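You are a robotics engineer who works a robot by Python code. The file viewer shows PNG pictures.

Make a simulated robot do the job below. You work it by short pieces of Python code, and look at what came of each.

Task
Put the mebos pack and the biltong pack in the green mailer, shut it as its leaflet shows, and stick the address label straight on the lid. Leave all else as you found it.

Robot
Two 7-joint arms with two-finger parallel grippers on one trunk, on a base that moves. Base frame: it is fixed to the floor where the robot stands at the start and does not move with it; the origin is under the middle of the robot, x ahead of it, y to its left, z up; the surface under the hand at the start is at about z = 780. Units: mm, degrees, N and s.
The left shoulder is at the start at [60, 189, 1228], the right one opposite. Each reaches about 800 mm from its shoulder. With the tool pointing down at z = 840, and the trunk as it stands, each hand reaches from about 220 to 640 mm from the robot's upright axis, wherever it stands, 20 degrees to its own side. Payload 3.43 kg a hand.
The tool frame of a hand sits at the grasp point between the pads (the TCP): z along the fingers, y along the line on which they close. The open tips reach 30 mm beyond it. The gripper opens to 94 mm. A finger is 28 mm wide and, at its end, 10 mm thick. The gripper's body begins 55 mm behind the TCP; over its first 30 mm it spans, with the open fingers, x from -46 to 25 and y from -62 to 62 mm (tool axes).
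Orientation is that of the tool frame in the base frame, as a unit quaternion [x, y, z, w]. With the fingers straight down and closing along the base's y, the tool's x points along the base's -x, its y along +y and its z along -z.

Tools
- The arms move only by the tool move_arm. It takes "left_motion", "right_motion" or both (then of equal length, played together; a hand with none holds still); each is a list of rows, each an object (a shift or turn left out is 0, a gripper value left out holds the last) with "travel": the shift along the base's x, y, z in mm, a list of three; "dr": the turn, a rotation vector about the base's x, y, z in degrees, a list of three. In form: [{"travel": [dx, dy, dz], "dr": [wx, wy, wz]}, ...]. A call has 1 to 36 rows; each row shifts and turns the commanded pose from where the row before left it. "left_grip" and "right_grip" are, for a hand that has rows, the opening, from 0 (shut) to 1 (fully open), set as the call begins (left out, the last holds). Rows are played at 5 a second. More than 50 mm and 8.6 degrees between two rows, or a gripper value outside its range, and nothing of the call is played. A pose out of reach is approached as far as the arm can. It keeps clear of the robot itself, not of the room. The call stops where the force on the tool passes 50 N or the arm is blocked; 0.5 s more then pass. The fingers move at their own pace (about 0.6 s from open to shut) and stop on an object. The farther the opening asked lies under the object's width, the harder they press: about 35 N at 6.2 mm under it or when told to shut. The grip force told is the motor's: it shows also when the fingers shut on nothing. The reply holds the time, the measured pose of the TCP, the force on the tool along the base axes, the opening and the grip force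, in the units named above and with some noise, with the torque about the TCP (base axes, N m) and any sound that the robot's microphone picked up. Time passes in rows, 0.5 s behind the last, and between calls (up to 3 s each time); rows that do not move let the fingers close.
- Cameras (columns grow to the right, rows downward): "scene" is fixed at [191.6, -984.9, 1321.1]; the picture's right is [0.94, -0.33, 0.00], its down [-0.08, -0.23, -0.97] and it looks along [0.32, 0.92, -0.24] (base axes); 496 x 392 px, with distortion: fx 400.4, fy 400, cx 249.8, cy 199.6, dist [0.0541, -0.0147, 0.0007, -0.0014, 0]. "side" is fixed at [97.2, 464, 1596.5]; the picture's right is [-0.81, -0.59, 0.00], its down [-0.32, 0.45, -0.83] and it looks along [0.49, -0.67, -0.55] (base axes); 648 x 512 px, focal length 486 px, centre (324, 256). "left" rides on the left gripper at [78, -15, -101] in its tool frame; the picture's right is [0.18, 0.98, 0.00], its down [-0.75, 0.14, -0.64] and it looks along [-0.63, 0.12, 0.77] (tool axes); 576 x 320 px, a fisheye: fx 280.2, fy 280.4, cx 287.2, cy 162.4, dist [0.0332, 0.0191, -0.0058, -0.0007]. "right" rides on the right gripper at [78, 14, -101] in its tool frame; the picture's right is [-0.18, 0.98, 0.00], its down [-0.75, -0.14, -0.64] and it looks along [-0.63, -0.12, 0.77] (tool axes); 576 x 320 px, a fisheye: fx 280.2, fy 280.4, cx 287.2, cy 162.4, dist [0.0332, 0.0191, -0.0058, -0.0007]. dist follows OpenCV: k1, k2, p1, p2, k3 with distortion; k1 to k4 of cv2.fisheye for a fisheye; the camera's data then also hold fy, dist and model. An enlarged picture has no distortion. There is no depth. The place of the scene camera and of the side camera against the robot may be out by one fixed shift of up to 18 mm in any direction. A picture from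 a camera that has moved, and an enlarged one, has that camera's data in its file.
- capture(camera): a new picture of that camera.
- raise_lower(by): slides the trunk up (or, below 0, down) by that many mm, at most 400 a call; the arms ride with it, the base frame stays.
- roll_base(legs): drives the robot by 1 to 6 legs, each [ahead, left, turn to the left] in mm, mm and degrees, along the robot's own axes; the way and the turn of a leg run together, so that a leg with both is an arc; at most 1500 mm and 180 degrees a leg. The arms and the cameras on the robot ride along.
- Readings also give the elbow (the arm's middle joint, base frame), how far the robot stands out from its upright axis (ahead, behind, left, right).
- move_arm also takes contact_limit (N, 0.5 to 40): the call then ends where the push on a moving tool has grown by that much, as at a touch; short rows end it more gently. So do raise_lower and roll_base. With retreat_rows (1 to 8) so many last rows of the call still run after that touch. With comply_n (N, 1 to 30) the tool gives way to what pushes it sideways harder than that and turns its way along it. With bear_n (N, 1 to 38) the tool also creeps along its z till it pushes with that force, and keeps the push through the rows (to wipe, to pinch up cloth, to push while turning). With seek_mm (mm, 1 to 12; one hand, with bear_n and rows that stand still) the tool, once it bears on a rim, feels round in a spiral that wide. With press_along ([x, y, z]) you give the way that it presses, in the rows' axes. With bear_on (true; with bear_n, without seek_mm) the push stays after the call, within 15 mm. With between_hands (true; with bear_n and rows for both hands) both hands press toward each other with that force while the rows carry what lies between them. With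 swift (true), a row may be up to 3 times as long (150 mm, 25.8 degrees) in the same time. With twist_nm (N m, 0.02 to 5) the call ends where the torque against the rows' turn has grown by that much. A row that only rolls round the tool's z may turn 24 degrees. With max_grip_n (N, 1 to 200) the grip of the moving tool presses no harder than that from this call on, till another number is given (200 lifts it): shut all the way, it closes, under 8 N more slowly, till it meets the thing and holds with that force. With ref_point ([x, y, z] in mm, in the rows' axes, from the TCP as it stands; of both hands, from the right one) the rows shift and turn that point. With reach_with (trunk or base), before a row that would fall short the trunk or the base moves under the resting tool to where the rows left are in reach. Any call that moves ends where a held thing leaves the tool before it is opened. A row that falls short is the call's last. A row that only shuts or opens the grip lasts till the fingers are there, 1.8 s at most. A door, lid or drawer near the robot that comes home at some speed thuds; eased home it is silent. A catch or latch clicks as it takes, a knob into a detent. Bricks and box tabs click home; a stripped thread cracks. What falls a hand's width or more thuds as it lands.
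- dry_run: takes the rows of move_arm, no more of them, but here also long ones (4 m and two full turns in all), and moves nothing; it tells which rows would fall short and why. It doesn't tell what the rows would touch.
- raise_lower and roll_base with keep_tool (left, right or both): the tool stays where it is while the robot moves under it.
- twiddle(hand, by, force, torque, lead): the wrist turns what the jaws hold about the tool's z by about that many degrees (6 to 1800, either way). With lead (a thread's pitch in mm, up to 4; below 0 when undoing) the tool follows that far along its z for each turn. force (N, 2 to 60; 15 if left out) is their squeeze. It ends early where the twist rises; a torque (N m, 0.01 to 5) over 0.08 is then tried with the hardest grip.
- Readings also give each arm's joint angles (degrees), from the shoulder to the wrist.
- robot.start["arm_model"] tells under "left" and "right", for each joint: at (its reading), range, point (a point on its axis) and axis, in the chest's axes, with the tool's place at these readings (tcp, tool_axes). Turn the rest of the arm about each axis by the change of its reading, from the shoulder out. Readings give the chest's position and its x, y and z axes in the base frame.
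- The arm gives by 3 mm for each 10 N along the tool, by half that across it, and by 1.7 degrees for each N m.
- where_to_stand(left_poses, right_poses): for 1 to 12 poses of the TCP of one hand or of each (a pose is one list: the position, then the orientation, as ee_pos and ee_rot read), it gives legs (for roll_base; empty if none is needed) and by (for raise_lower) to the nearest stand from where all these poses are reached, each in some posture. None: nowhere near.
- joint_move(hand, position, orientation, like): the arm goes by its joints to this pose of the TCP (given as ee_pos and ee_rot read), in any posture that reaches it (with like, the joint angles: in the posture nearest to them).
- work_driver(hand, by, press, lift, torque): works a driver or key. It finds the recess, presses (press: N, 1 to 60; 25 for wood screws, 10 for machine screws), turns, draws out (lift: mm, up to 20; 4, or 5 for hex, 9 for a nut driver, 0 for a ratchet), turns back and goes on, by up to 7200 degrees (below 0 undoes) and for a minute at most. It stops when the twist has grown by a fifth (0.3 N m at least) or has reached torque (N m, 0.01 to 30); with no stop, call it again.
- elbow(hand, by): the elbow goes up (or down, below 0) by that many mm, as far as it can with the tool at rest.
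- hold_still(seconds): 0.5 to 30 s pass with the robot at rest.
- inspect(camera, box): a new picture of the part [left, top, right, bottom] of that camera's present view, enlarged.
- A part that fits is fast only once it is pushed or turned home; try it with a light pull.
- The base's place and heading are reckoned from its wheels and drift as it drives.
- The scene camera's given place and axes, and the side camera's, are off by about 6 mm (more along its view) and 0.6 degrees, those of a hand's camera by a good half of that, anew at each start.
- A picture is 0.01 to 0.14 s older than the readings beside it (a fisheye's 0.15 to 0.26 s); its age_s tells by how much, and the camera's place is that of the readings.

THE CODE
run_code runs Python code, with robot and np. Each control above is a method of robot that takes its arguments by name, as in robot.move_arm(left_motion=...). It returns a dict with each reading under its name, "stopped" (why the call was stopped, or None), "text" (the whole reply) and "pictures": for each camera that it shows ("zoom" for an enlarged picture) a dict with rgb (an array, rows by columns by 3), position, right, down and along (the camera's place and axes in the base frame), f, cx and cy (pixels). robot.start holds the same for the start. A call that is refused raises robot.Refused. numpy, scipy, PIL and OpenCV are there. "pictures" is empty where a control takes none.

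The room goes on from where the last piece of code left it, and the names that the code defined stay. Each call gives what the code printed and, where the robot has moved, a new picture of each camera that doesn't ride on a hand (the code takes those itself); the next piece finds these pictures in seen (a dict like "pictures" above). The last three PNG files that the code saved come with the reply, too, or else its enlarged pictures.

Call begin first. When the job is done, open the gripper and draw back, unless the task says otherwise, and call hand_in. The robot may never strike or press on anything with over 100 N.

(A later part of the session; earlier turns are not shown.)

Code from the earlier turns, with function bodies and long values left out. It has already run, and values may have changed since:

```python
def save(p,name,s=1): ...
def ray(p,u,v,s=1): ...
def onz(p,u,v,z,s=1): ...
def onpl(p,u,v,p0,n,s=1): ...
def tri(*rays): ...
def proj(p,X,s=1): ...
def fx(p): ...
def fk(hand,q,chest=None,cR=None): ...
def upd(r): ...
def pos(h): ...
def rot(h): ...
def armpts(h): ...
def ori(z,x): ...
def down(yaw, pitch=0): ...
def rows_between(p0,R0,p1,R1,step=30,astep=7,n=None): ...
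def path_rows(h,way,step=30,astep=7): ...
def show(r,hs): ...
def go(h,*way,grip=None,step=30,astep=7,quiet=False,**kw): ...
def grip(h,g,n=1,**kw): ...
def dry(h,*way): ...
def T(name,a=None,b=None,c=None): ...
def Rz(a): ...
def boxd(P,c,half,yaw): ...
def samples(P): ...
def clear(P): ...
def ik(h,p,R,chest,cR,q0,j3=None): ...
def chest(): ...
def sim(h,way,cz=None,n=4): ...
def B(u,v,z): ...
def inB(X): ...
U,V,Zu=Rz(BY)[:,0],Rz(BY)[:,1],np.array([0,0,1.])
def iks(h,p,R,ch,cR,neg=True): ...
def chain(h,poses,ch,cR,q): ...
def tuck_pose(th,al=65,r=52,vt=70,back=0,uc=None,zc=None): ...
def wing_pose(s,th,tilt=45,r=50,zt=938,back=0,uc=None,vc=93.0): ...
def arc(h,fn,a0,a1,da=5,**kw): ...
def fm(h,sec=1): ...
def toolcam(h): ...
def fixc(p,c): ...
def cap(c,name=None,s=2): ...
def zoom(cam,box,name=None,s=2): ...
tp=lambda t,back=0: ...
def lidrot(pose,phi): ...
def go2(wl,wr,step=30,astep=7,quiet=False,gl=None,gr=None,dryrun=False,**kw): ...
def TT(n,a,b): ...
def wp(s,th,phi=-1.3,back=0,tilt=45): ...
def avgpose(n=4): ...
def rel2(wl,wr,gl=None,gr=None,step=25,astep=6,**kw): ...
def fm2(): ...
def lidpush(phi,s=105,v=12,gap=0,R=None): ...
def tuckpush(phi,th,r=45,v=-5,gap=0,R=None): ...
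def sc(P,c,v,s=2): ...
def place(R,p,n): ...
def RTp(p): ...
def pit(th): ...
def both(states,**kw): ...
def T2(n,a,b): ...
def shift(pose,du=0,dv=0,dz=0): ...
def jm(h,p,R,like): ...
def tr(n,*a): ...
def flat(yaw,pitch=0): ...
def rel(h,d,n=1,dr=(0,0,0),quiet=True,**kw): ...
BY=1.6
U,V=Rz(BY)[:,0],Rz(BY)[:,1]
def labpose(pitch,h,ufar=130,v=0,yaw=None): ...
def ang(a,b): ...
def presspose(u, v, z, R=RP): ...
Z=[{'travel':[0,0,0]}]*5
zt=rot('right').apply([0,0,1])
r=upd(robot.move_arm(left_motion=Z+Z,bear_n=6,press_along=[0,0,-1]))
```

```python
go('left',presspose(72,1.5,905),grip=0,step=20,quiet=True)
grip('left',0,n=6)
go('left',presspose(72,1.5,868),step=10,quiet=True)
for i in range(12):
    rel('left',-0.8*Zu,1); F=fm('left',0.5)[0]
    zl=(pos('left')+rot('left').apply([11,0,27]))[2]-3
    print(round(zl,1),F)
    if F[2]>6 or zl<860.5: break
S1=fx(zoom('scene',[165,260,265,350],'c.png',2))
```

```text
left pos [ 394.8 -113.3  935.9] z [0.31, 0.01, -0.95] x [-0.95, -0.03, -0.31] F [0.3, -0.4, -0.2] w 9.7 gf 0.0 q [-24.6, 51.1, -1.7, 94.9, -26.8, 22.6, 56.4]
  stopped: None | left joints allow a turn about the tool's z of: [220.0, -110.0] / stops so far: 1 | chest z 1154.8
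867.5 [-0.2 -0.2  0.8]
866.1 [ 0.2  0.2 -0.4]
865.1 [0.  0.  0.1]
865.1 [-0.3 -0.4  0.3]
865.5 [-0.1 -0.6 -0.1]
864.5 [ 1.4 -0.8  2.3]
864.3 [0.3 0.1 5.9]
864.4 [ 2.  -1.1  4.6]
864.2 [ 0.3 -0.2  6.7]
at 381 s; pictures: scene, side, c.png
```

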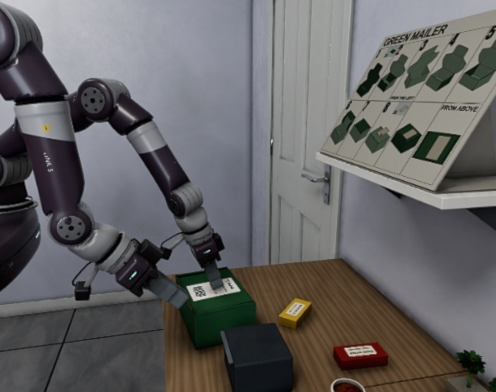

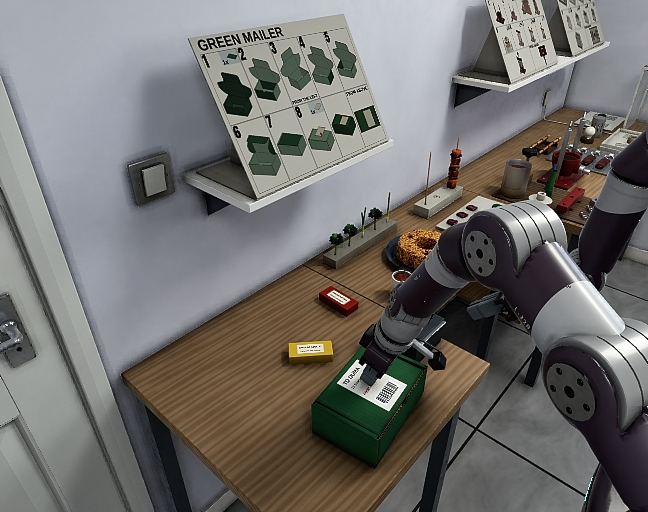

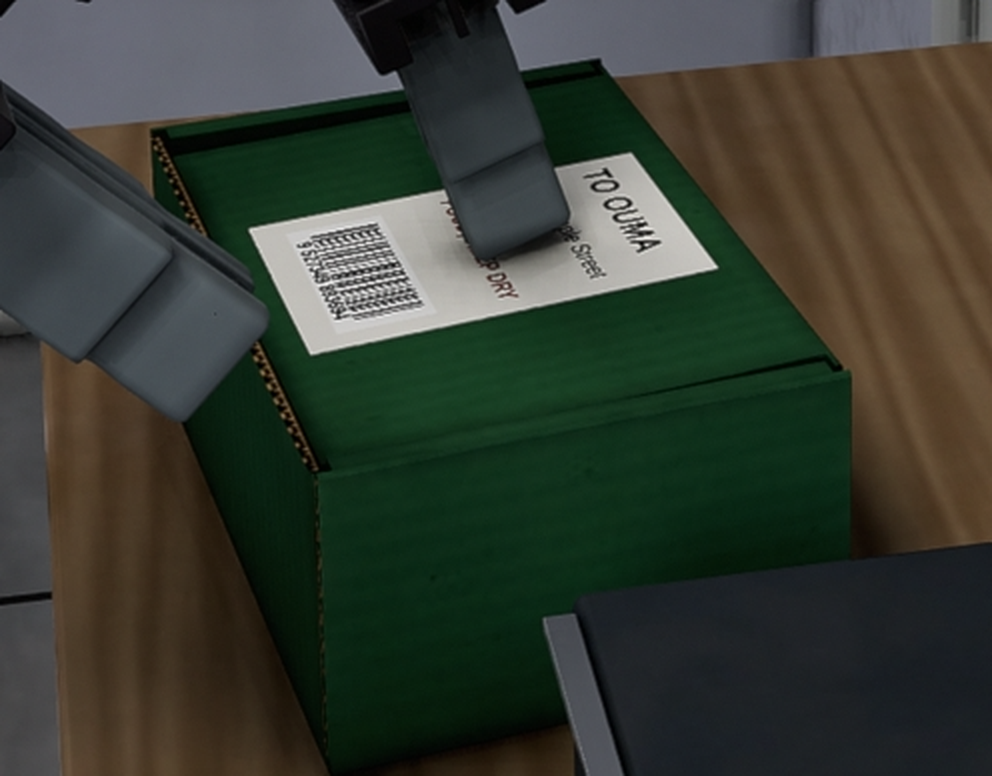

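```python
r=upd(robot.move_arm(left_motion=Z,bear_n=7,press_along=[0,0,-1]))
pts=[(26,1.5),(26,27),(49,27),(72,27),(96,27),(119,27),(119,1.5),(119,-24),(96,-24),(72,-24),(49,-24),(26,-24),(49,1.5),(96,1.5)]
for u,v in pts:
    rel('left',9*Zu,2)
    go('left',presspose(u,v,873),presspose(u,v,867),step=12,quiet=True)
    r=upd(robot.move_arm(left_motion=Z+Z[:2],bear_n=7,press_along=[0,0,-1]))
    print((u,v),inB(pos('left')+rot('left').apply([11,0,27]))-[0,0,3],r['left_force'],r['stopped'])
    if r['stopped']: break
rel('left',30*Zu,4)
go('left',(B(60,10,960),down(BY,10)),(B(35,14,1000),down(BY,-2)),grip=1,quiet=True)
upd(robot.hold_still(seconds=2))
V1=zoom('left',[140,10,420,220],'a.png',2)
S1=fx(zoom('scene',[165,260,265,350],'c.png',2))
```

```text
(26, 1.5) [ 26.4   4.4 863.1] [-0.6, -0.5, 5.5] None
(26, 27) [ 27.   27.2 862.3] [-0.7, 2.3, 7.7] None
(49, 27) [ 49.1  25.2 864.5] [-1.1, 0.5, 7.6] None
(72, 27) [ 72.9  25.7 863.9] [-2.3, 0.4, 7.3] None
(96, 27) [ 96.7  25.7 865.4] [-2.0, -0.9, 6.0] None
(119, 27) [118.7  26.6 865.4] [-0.8, -0.1, 5.6] None
(119, 1.5) [120.5  -1.  866.5] [-1.4, -0.6, 6.4] None
(119, -24) [116.6 -24.7 865.4] [-1.8, 0.5, 4.6] None
(96, -24) [ 98.1 -24.  866.1] [-2.0, 1.1, 6.0] None
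(72, -24) [ 73.3 -25.7 863.9] [-0.3, 1.2, 6.8] None
(49, -24) [ 46.9 -21.9 863.5] [-0.7, 2.9, 6.5] None
(26, -24) [ 27.  -24.2 862.5] [-1.4, -0.2, 7.3] None
(49, 1.5) [ 46.9  -1.4 863.3] [0.5, 1.8, 7.6] None
(96, 1.5) [ 96.8   2.1 865.7] [-1.4, 0.1, 5.6] None
at 437 s; pictures: scene, side, a.png, c.png
```

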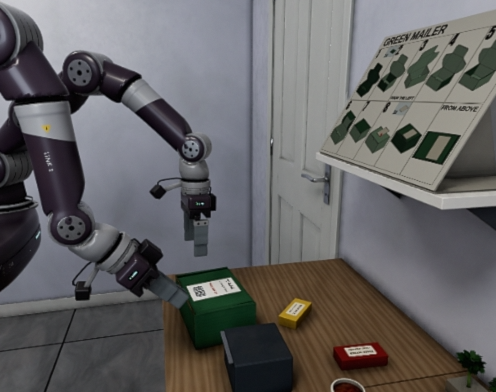

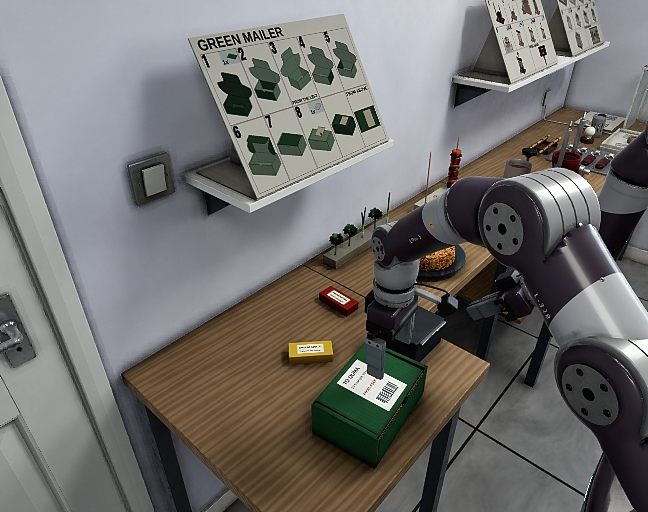

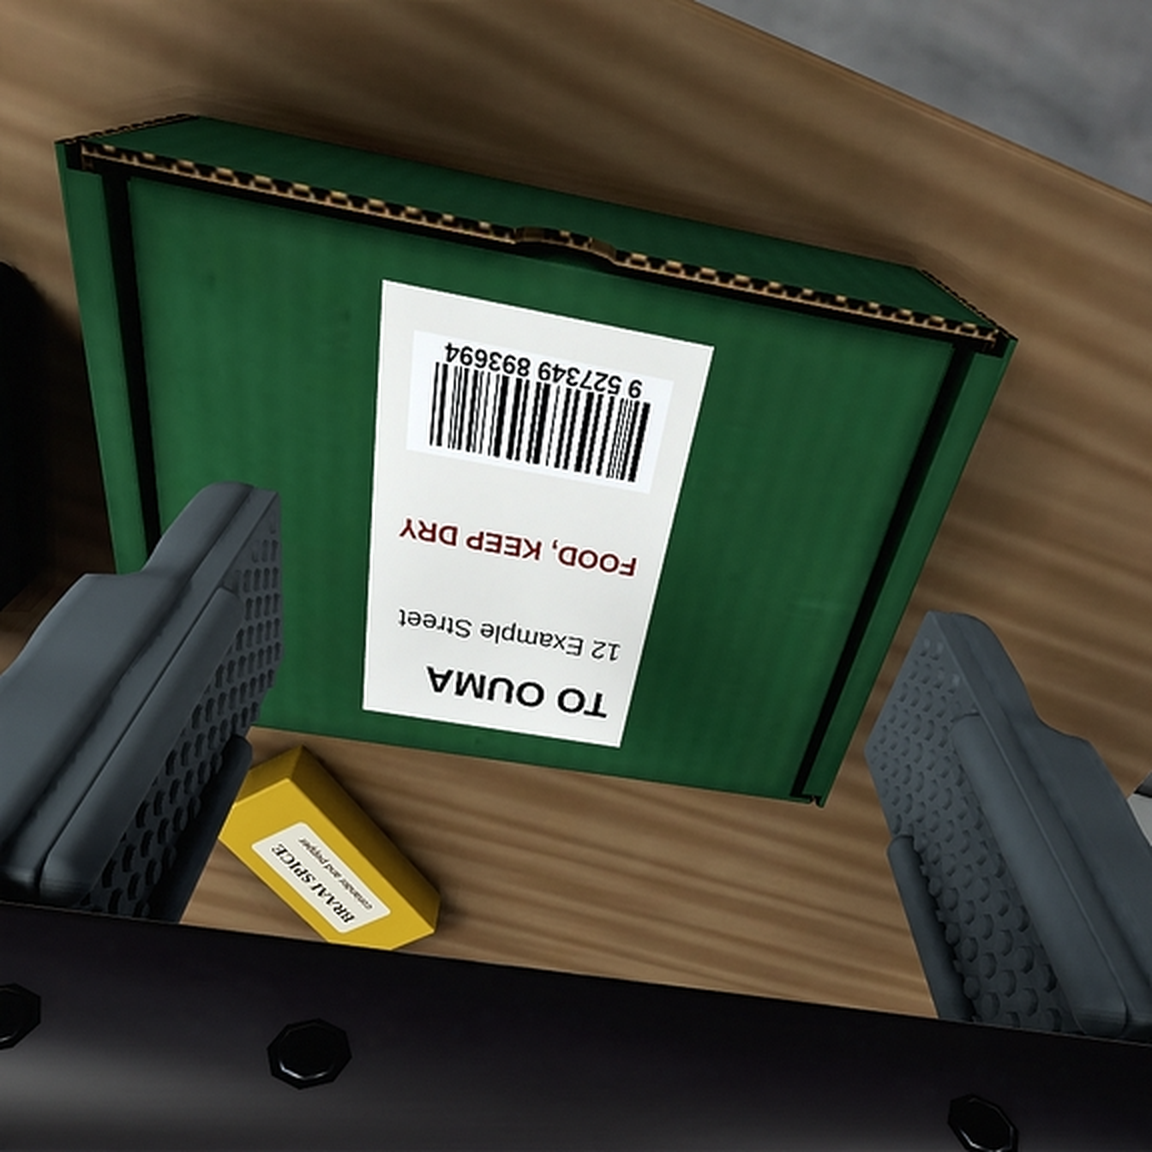

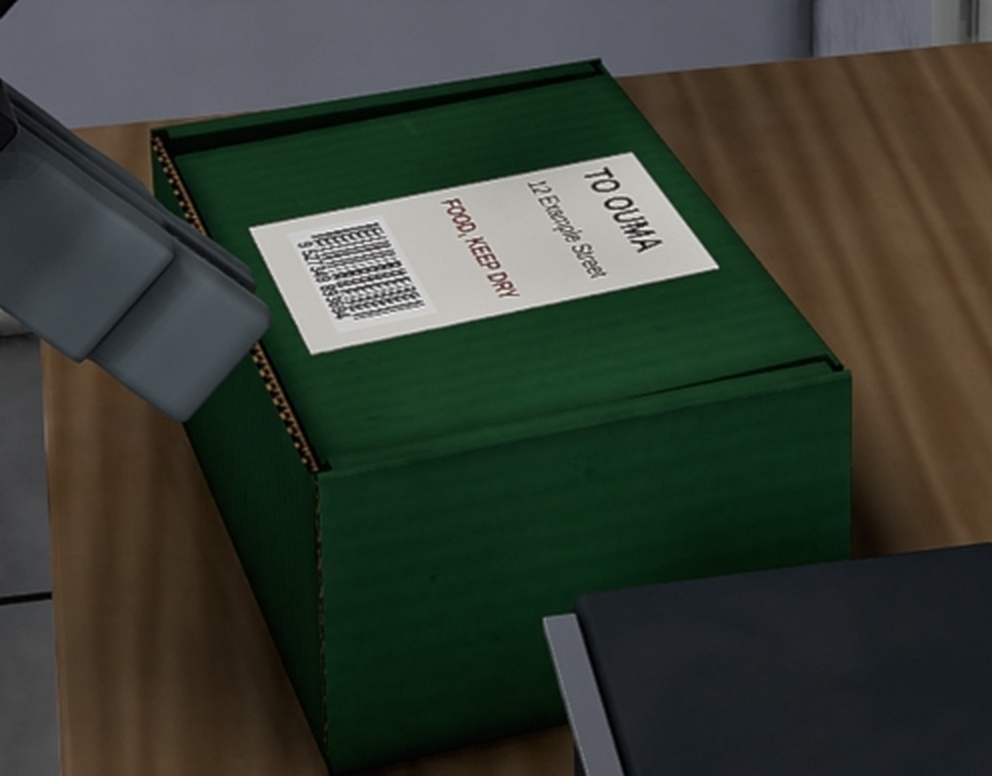

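```python
A0=fx(zoom('side',[315,345,435,455],'a.png',1.3))
go('left',(B(60,5,950),down(BY,12)),presspose(70,1.5,900),grip=0,step=20,quiet=True)
grip('left',0,n=6)
go('left',presspose(70,1.5,867),step=10,quiet=True)
upd(robot.move_arm(left_motion=Z,bear_n=3,press_along=[0,0,-1]))
for i in range(3):
    r=upd(robot.move_arm(left_motion=[{'travel':list(map(float,-0.5*V))}]*3,bear_n=3,press_along=[0,0,-1])); print(inB(pos('left')),fm('left',0.5)[0])
rel('left',30*Zu,5)
go('left',(B(60,10,960),down(BY,10)),(B(35,14,1000),down(BY,-2)),grip=1,quiet=True)
upd(robot.hold_still(seconds=2))
V2=zoom('left',[140,10,420,220],'b.png',2)
S1=fx(zoom('scene',[165,260,265,350],'c.png',2))
```

```text
left pos [ 394.6 -114.6  931.8] z [0.31, 0.01, -0.95] x [-0.95, -0.03, -0.31] F [0.4, 1.2, -0.3] w 3.2 gf 0.1 q [-24.7, 48.4, 4.9, 91.1, -26.0, 22.3, 55.6]
  stopped: None | left joints allow a turn about the tool's z of: [220.0, -120.0] / stops so far: 1 | chest z 1155.5
[ 71.2  -2.2 897.3] [0.7 0.7 3.3]
[ 71.   -3.2 896.7] [-1.2  0.6  3.3]
[ 72.3  -5.7 897. ] [0.5 1.6 3.2]
at 452 s; pictures: scene, side, a.png, b.png, c.png
```

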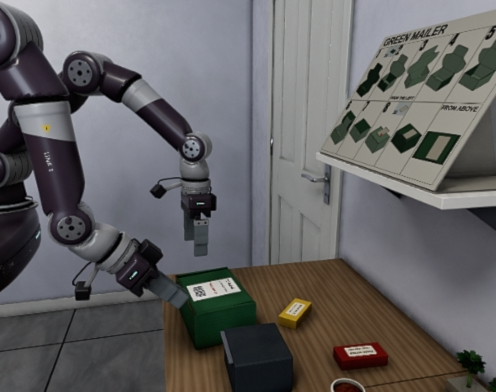

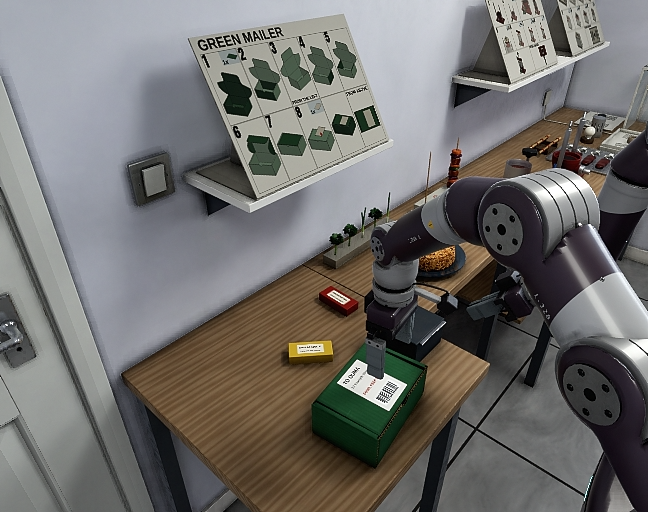

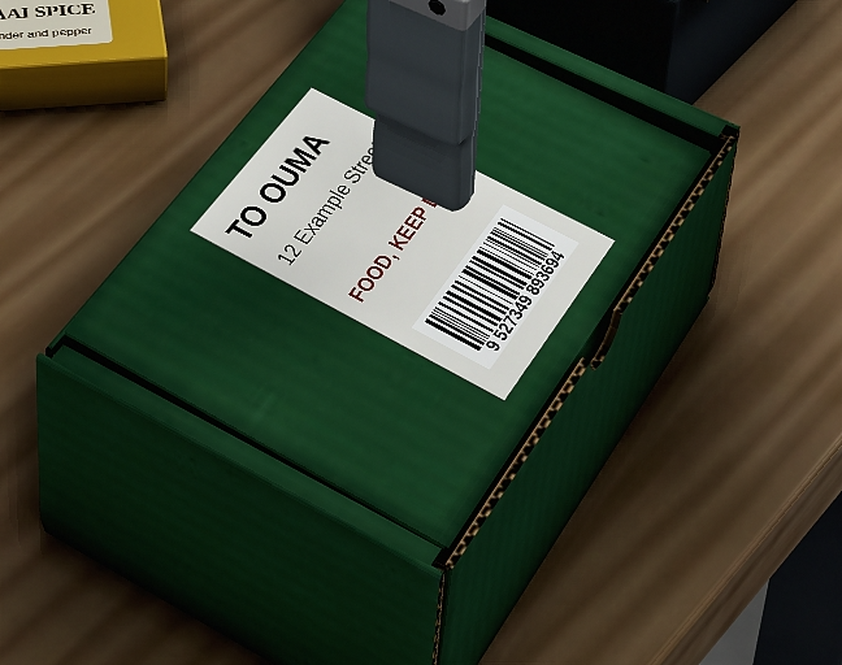

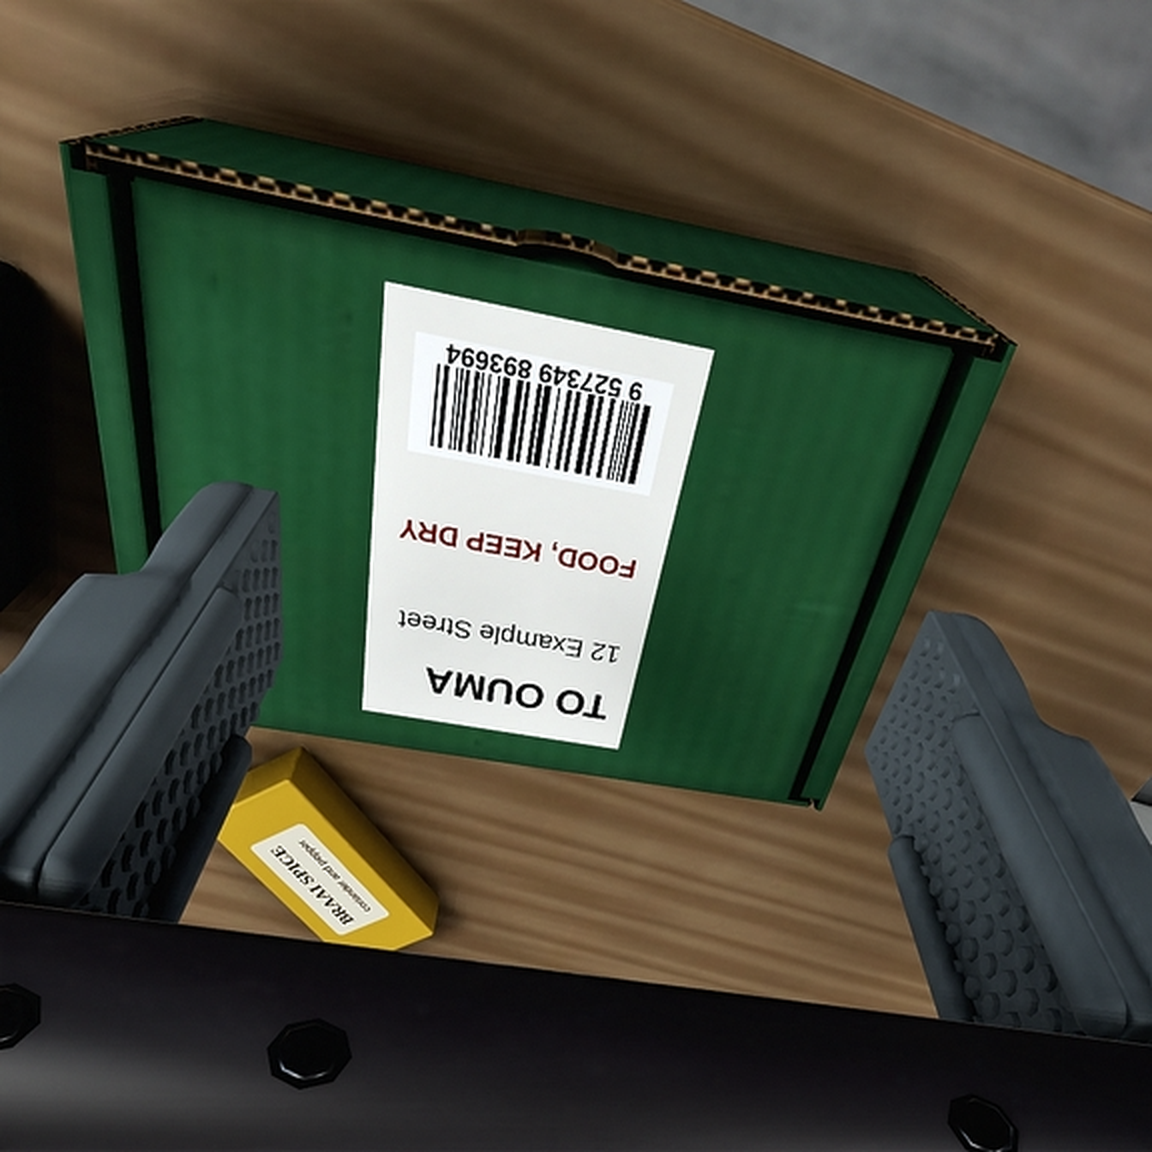

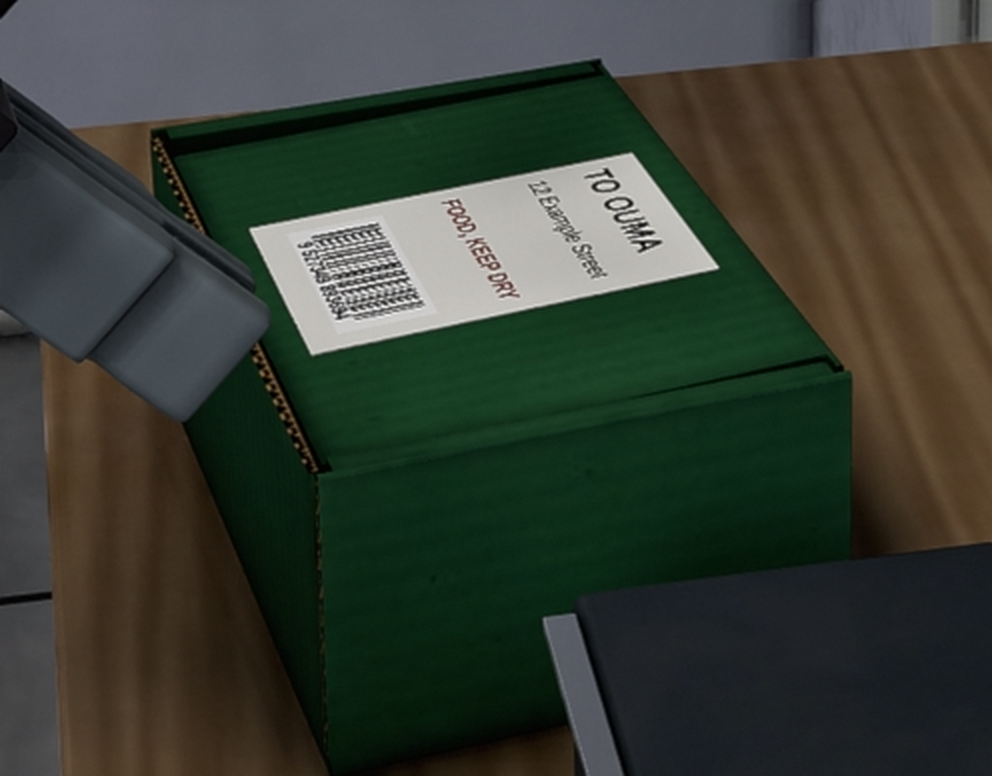

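```python
go('left',(B(0,120,1030),down(BY,8)),(B(-40,260,1050),down(BY,10)),grip=1,quiet=True)
go('right',(B(-110,-200,1040),down(BY,35)),grip=1)
grip('right',1,n=4); grip('left',1,n=2)
upd(robot.hold_still(seconds=20))
zoom('scene',[175,185,400,385],'b.png',2.2); zoom('side',[240,250,460,470],'c.png',1.7)
Lc=np.array([inB(onz(V2,*c,z,2)) for c,z in [((385,282),861),((714,351),861),((618,749),864.5),((362,709),864.5)]]); print(Lc)
Bq=np.array([inB(onz(V2,*c,864.5,2)) for c in [(59,142),(1018,345),(821,810),(117,573)]]); print(Bq)
print('label',ang(Lc[0],Lc[3]),ang(Lc[1],Lc[2]),ang(Lc[0],Lc[1])-90,'box',ang(Bq[0],Bq[1])-90,ang(Bq[1],Bq[2]),ang(Bq[0],Bq[3]))
```

```text
right pos [ 215.  -321.8 1038.1] z [0.57, 0.02, -0.82] x [-0.82, -0.02, -0.57] F [0.1, 0.2, 0.1] w 93.7 gf 0.1 q [12.6, -2.0, 23.1, 139.1, -41.6, -17.8, 23.4]
  stopped: None | right joints allow a turn about the tool's z of: [150.0, -220.0] / stops so far: 1 | chest z 1154.1
right pos [ 215.3 -321.5 1038.4] z [0.57, 0.02, -0.82] x [-0.82, -0.02, -0.57] F [0.3, -0.1, -0.5] w 93.7 gf 0.0 q [12.4, -2.1, 23.0, 139.2, -41.5, -17.7, 23.5]
  stopped: None | right joints allow a turn about the tool's z of: [150.0, -220.0] / stops so far: 1 | chest z 1154.1
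left pos [ 273.2  139.8 1050.6] z [0.17, 0.0, -0.98] x [-0.98, -0.03, -0.17] F [0.0, -0.4, 0.0] w 93.8 gf 0.1 q [10.6, 10.4, 7.2, 126.4, 1.4, 26.1, -3.9]
  stopped: None | left joints allow a turn about the tool's z of: [160.0, -170.0] / stops so far: 1 | chest z 1154.1
[[ 15.1 -38.2 861. ]
 [ 15.6  38.6 861. ]
 [131.   37.9 864.5]
 [130.3 -39.2 864.5]]
[[   0.4 -104.6  864.5]
 [   0.6  107.3  864.5]
 [ 143.1  106.6  864.5]
 [  98.1 -104.7  864.5]]
label -0.5051088739666884 -0.38938554768555805 -0.4259954918836115 box -0.06210700187561713 -0.26671580361824615 -0.03565515023234061
at 476 s; pictures: scene, side, b.png, c.png
```

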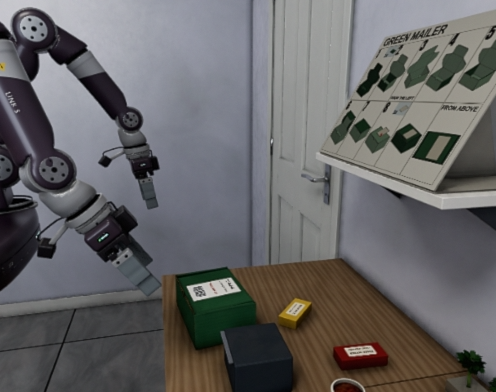

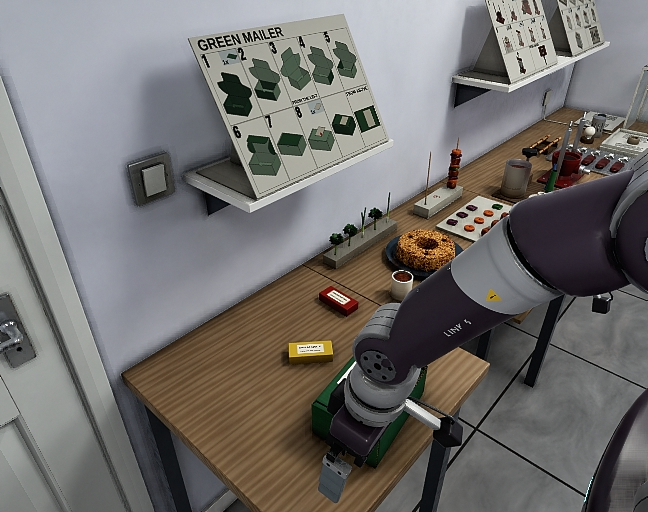

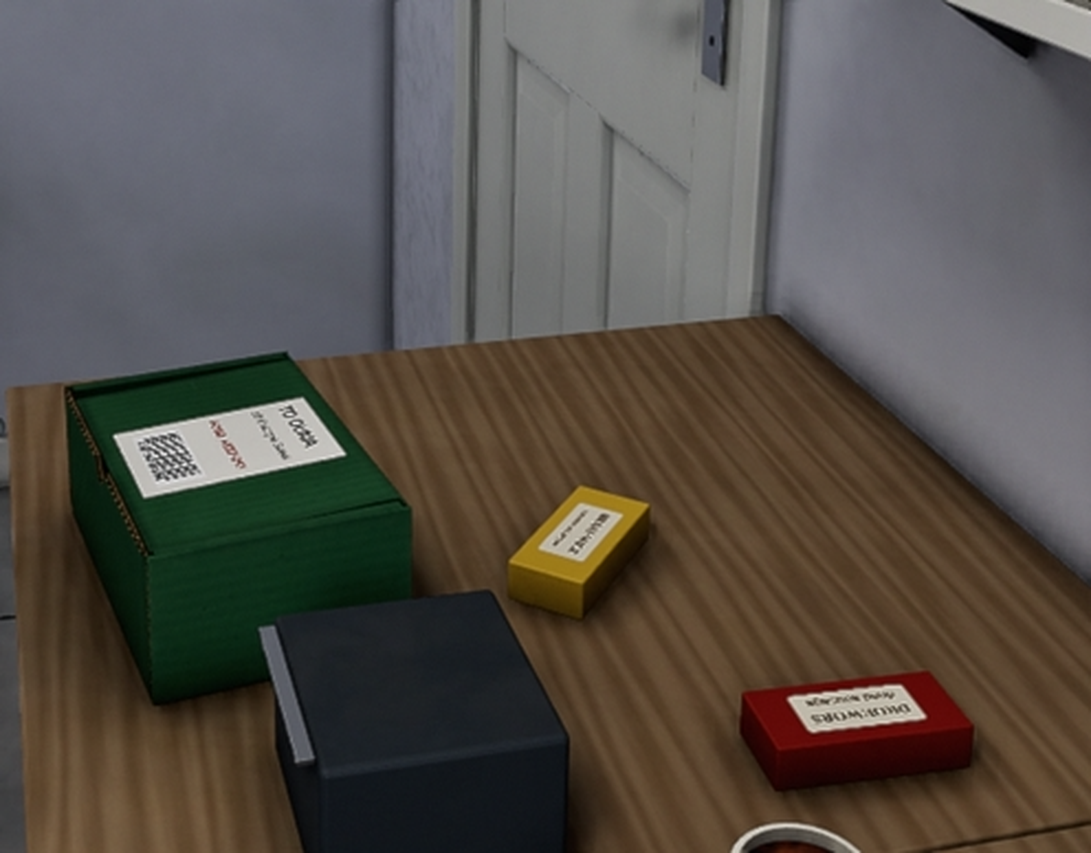

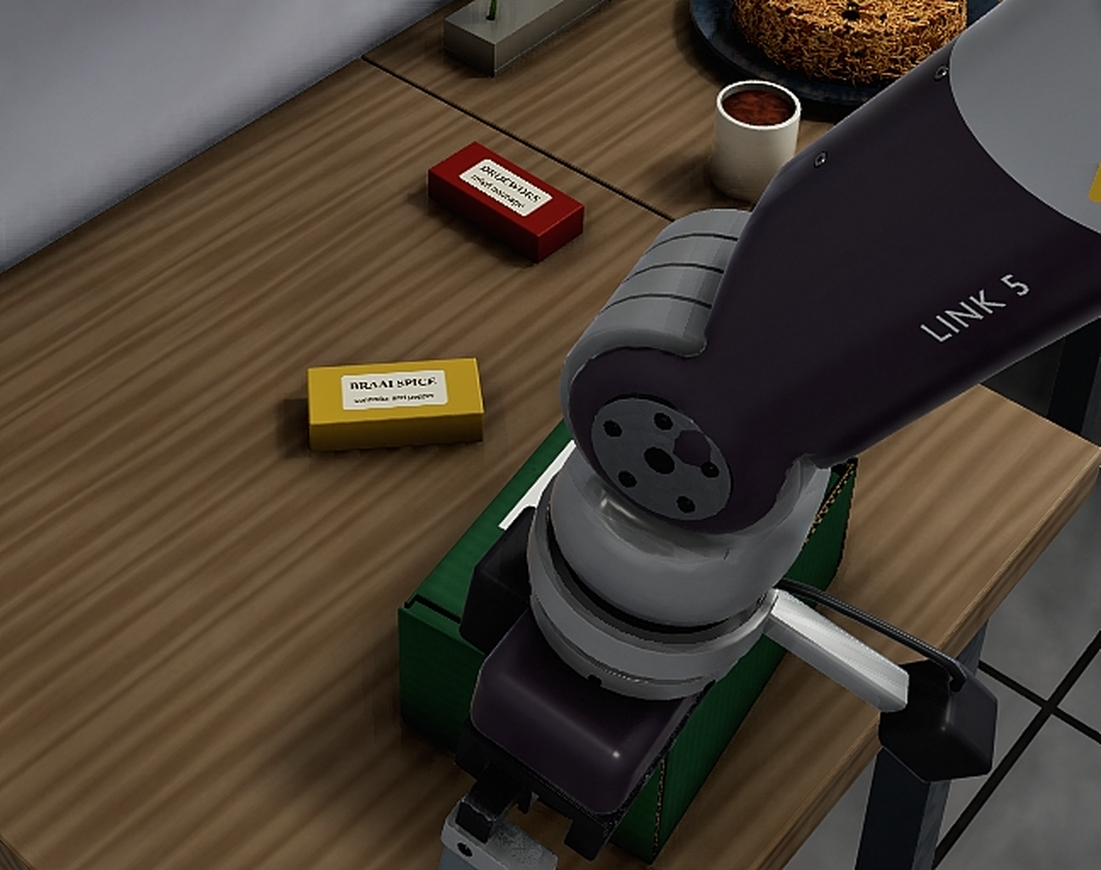

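Request:
hand_in()

```text
Handed in.
```

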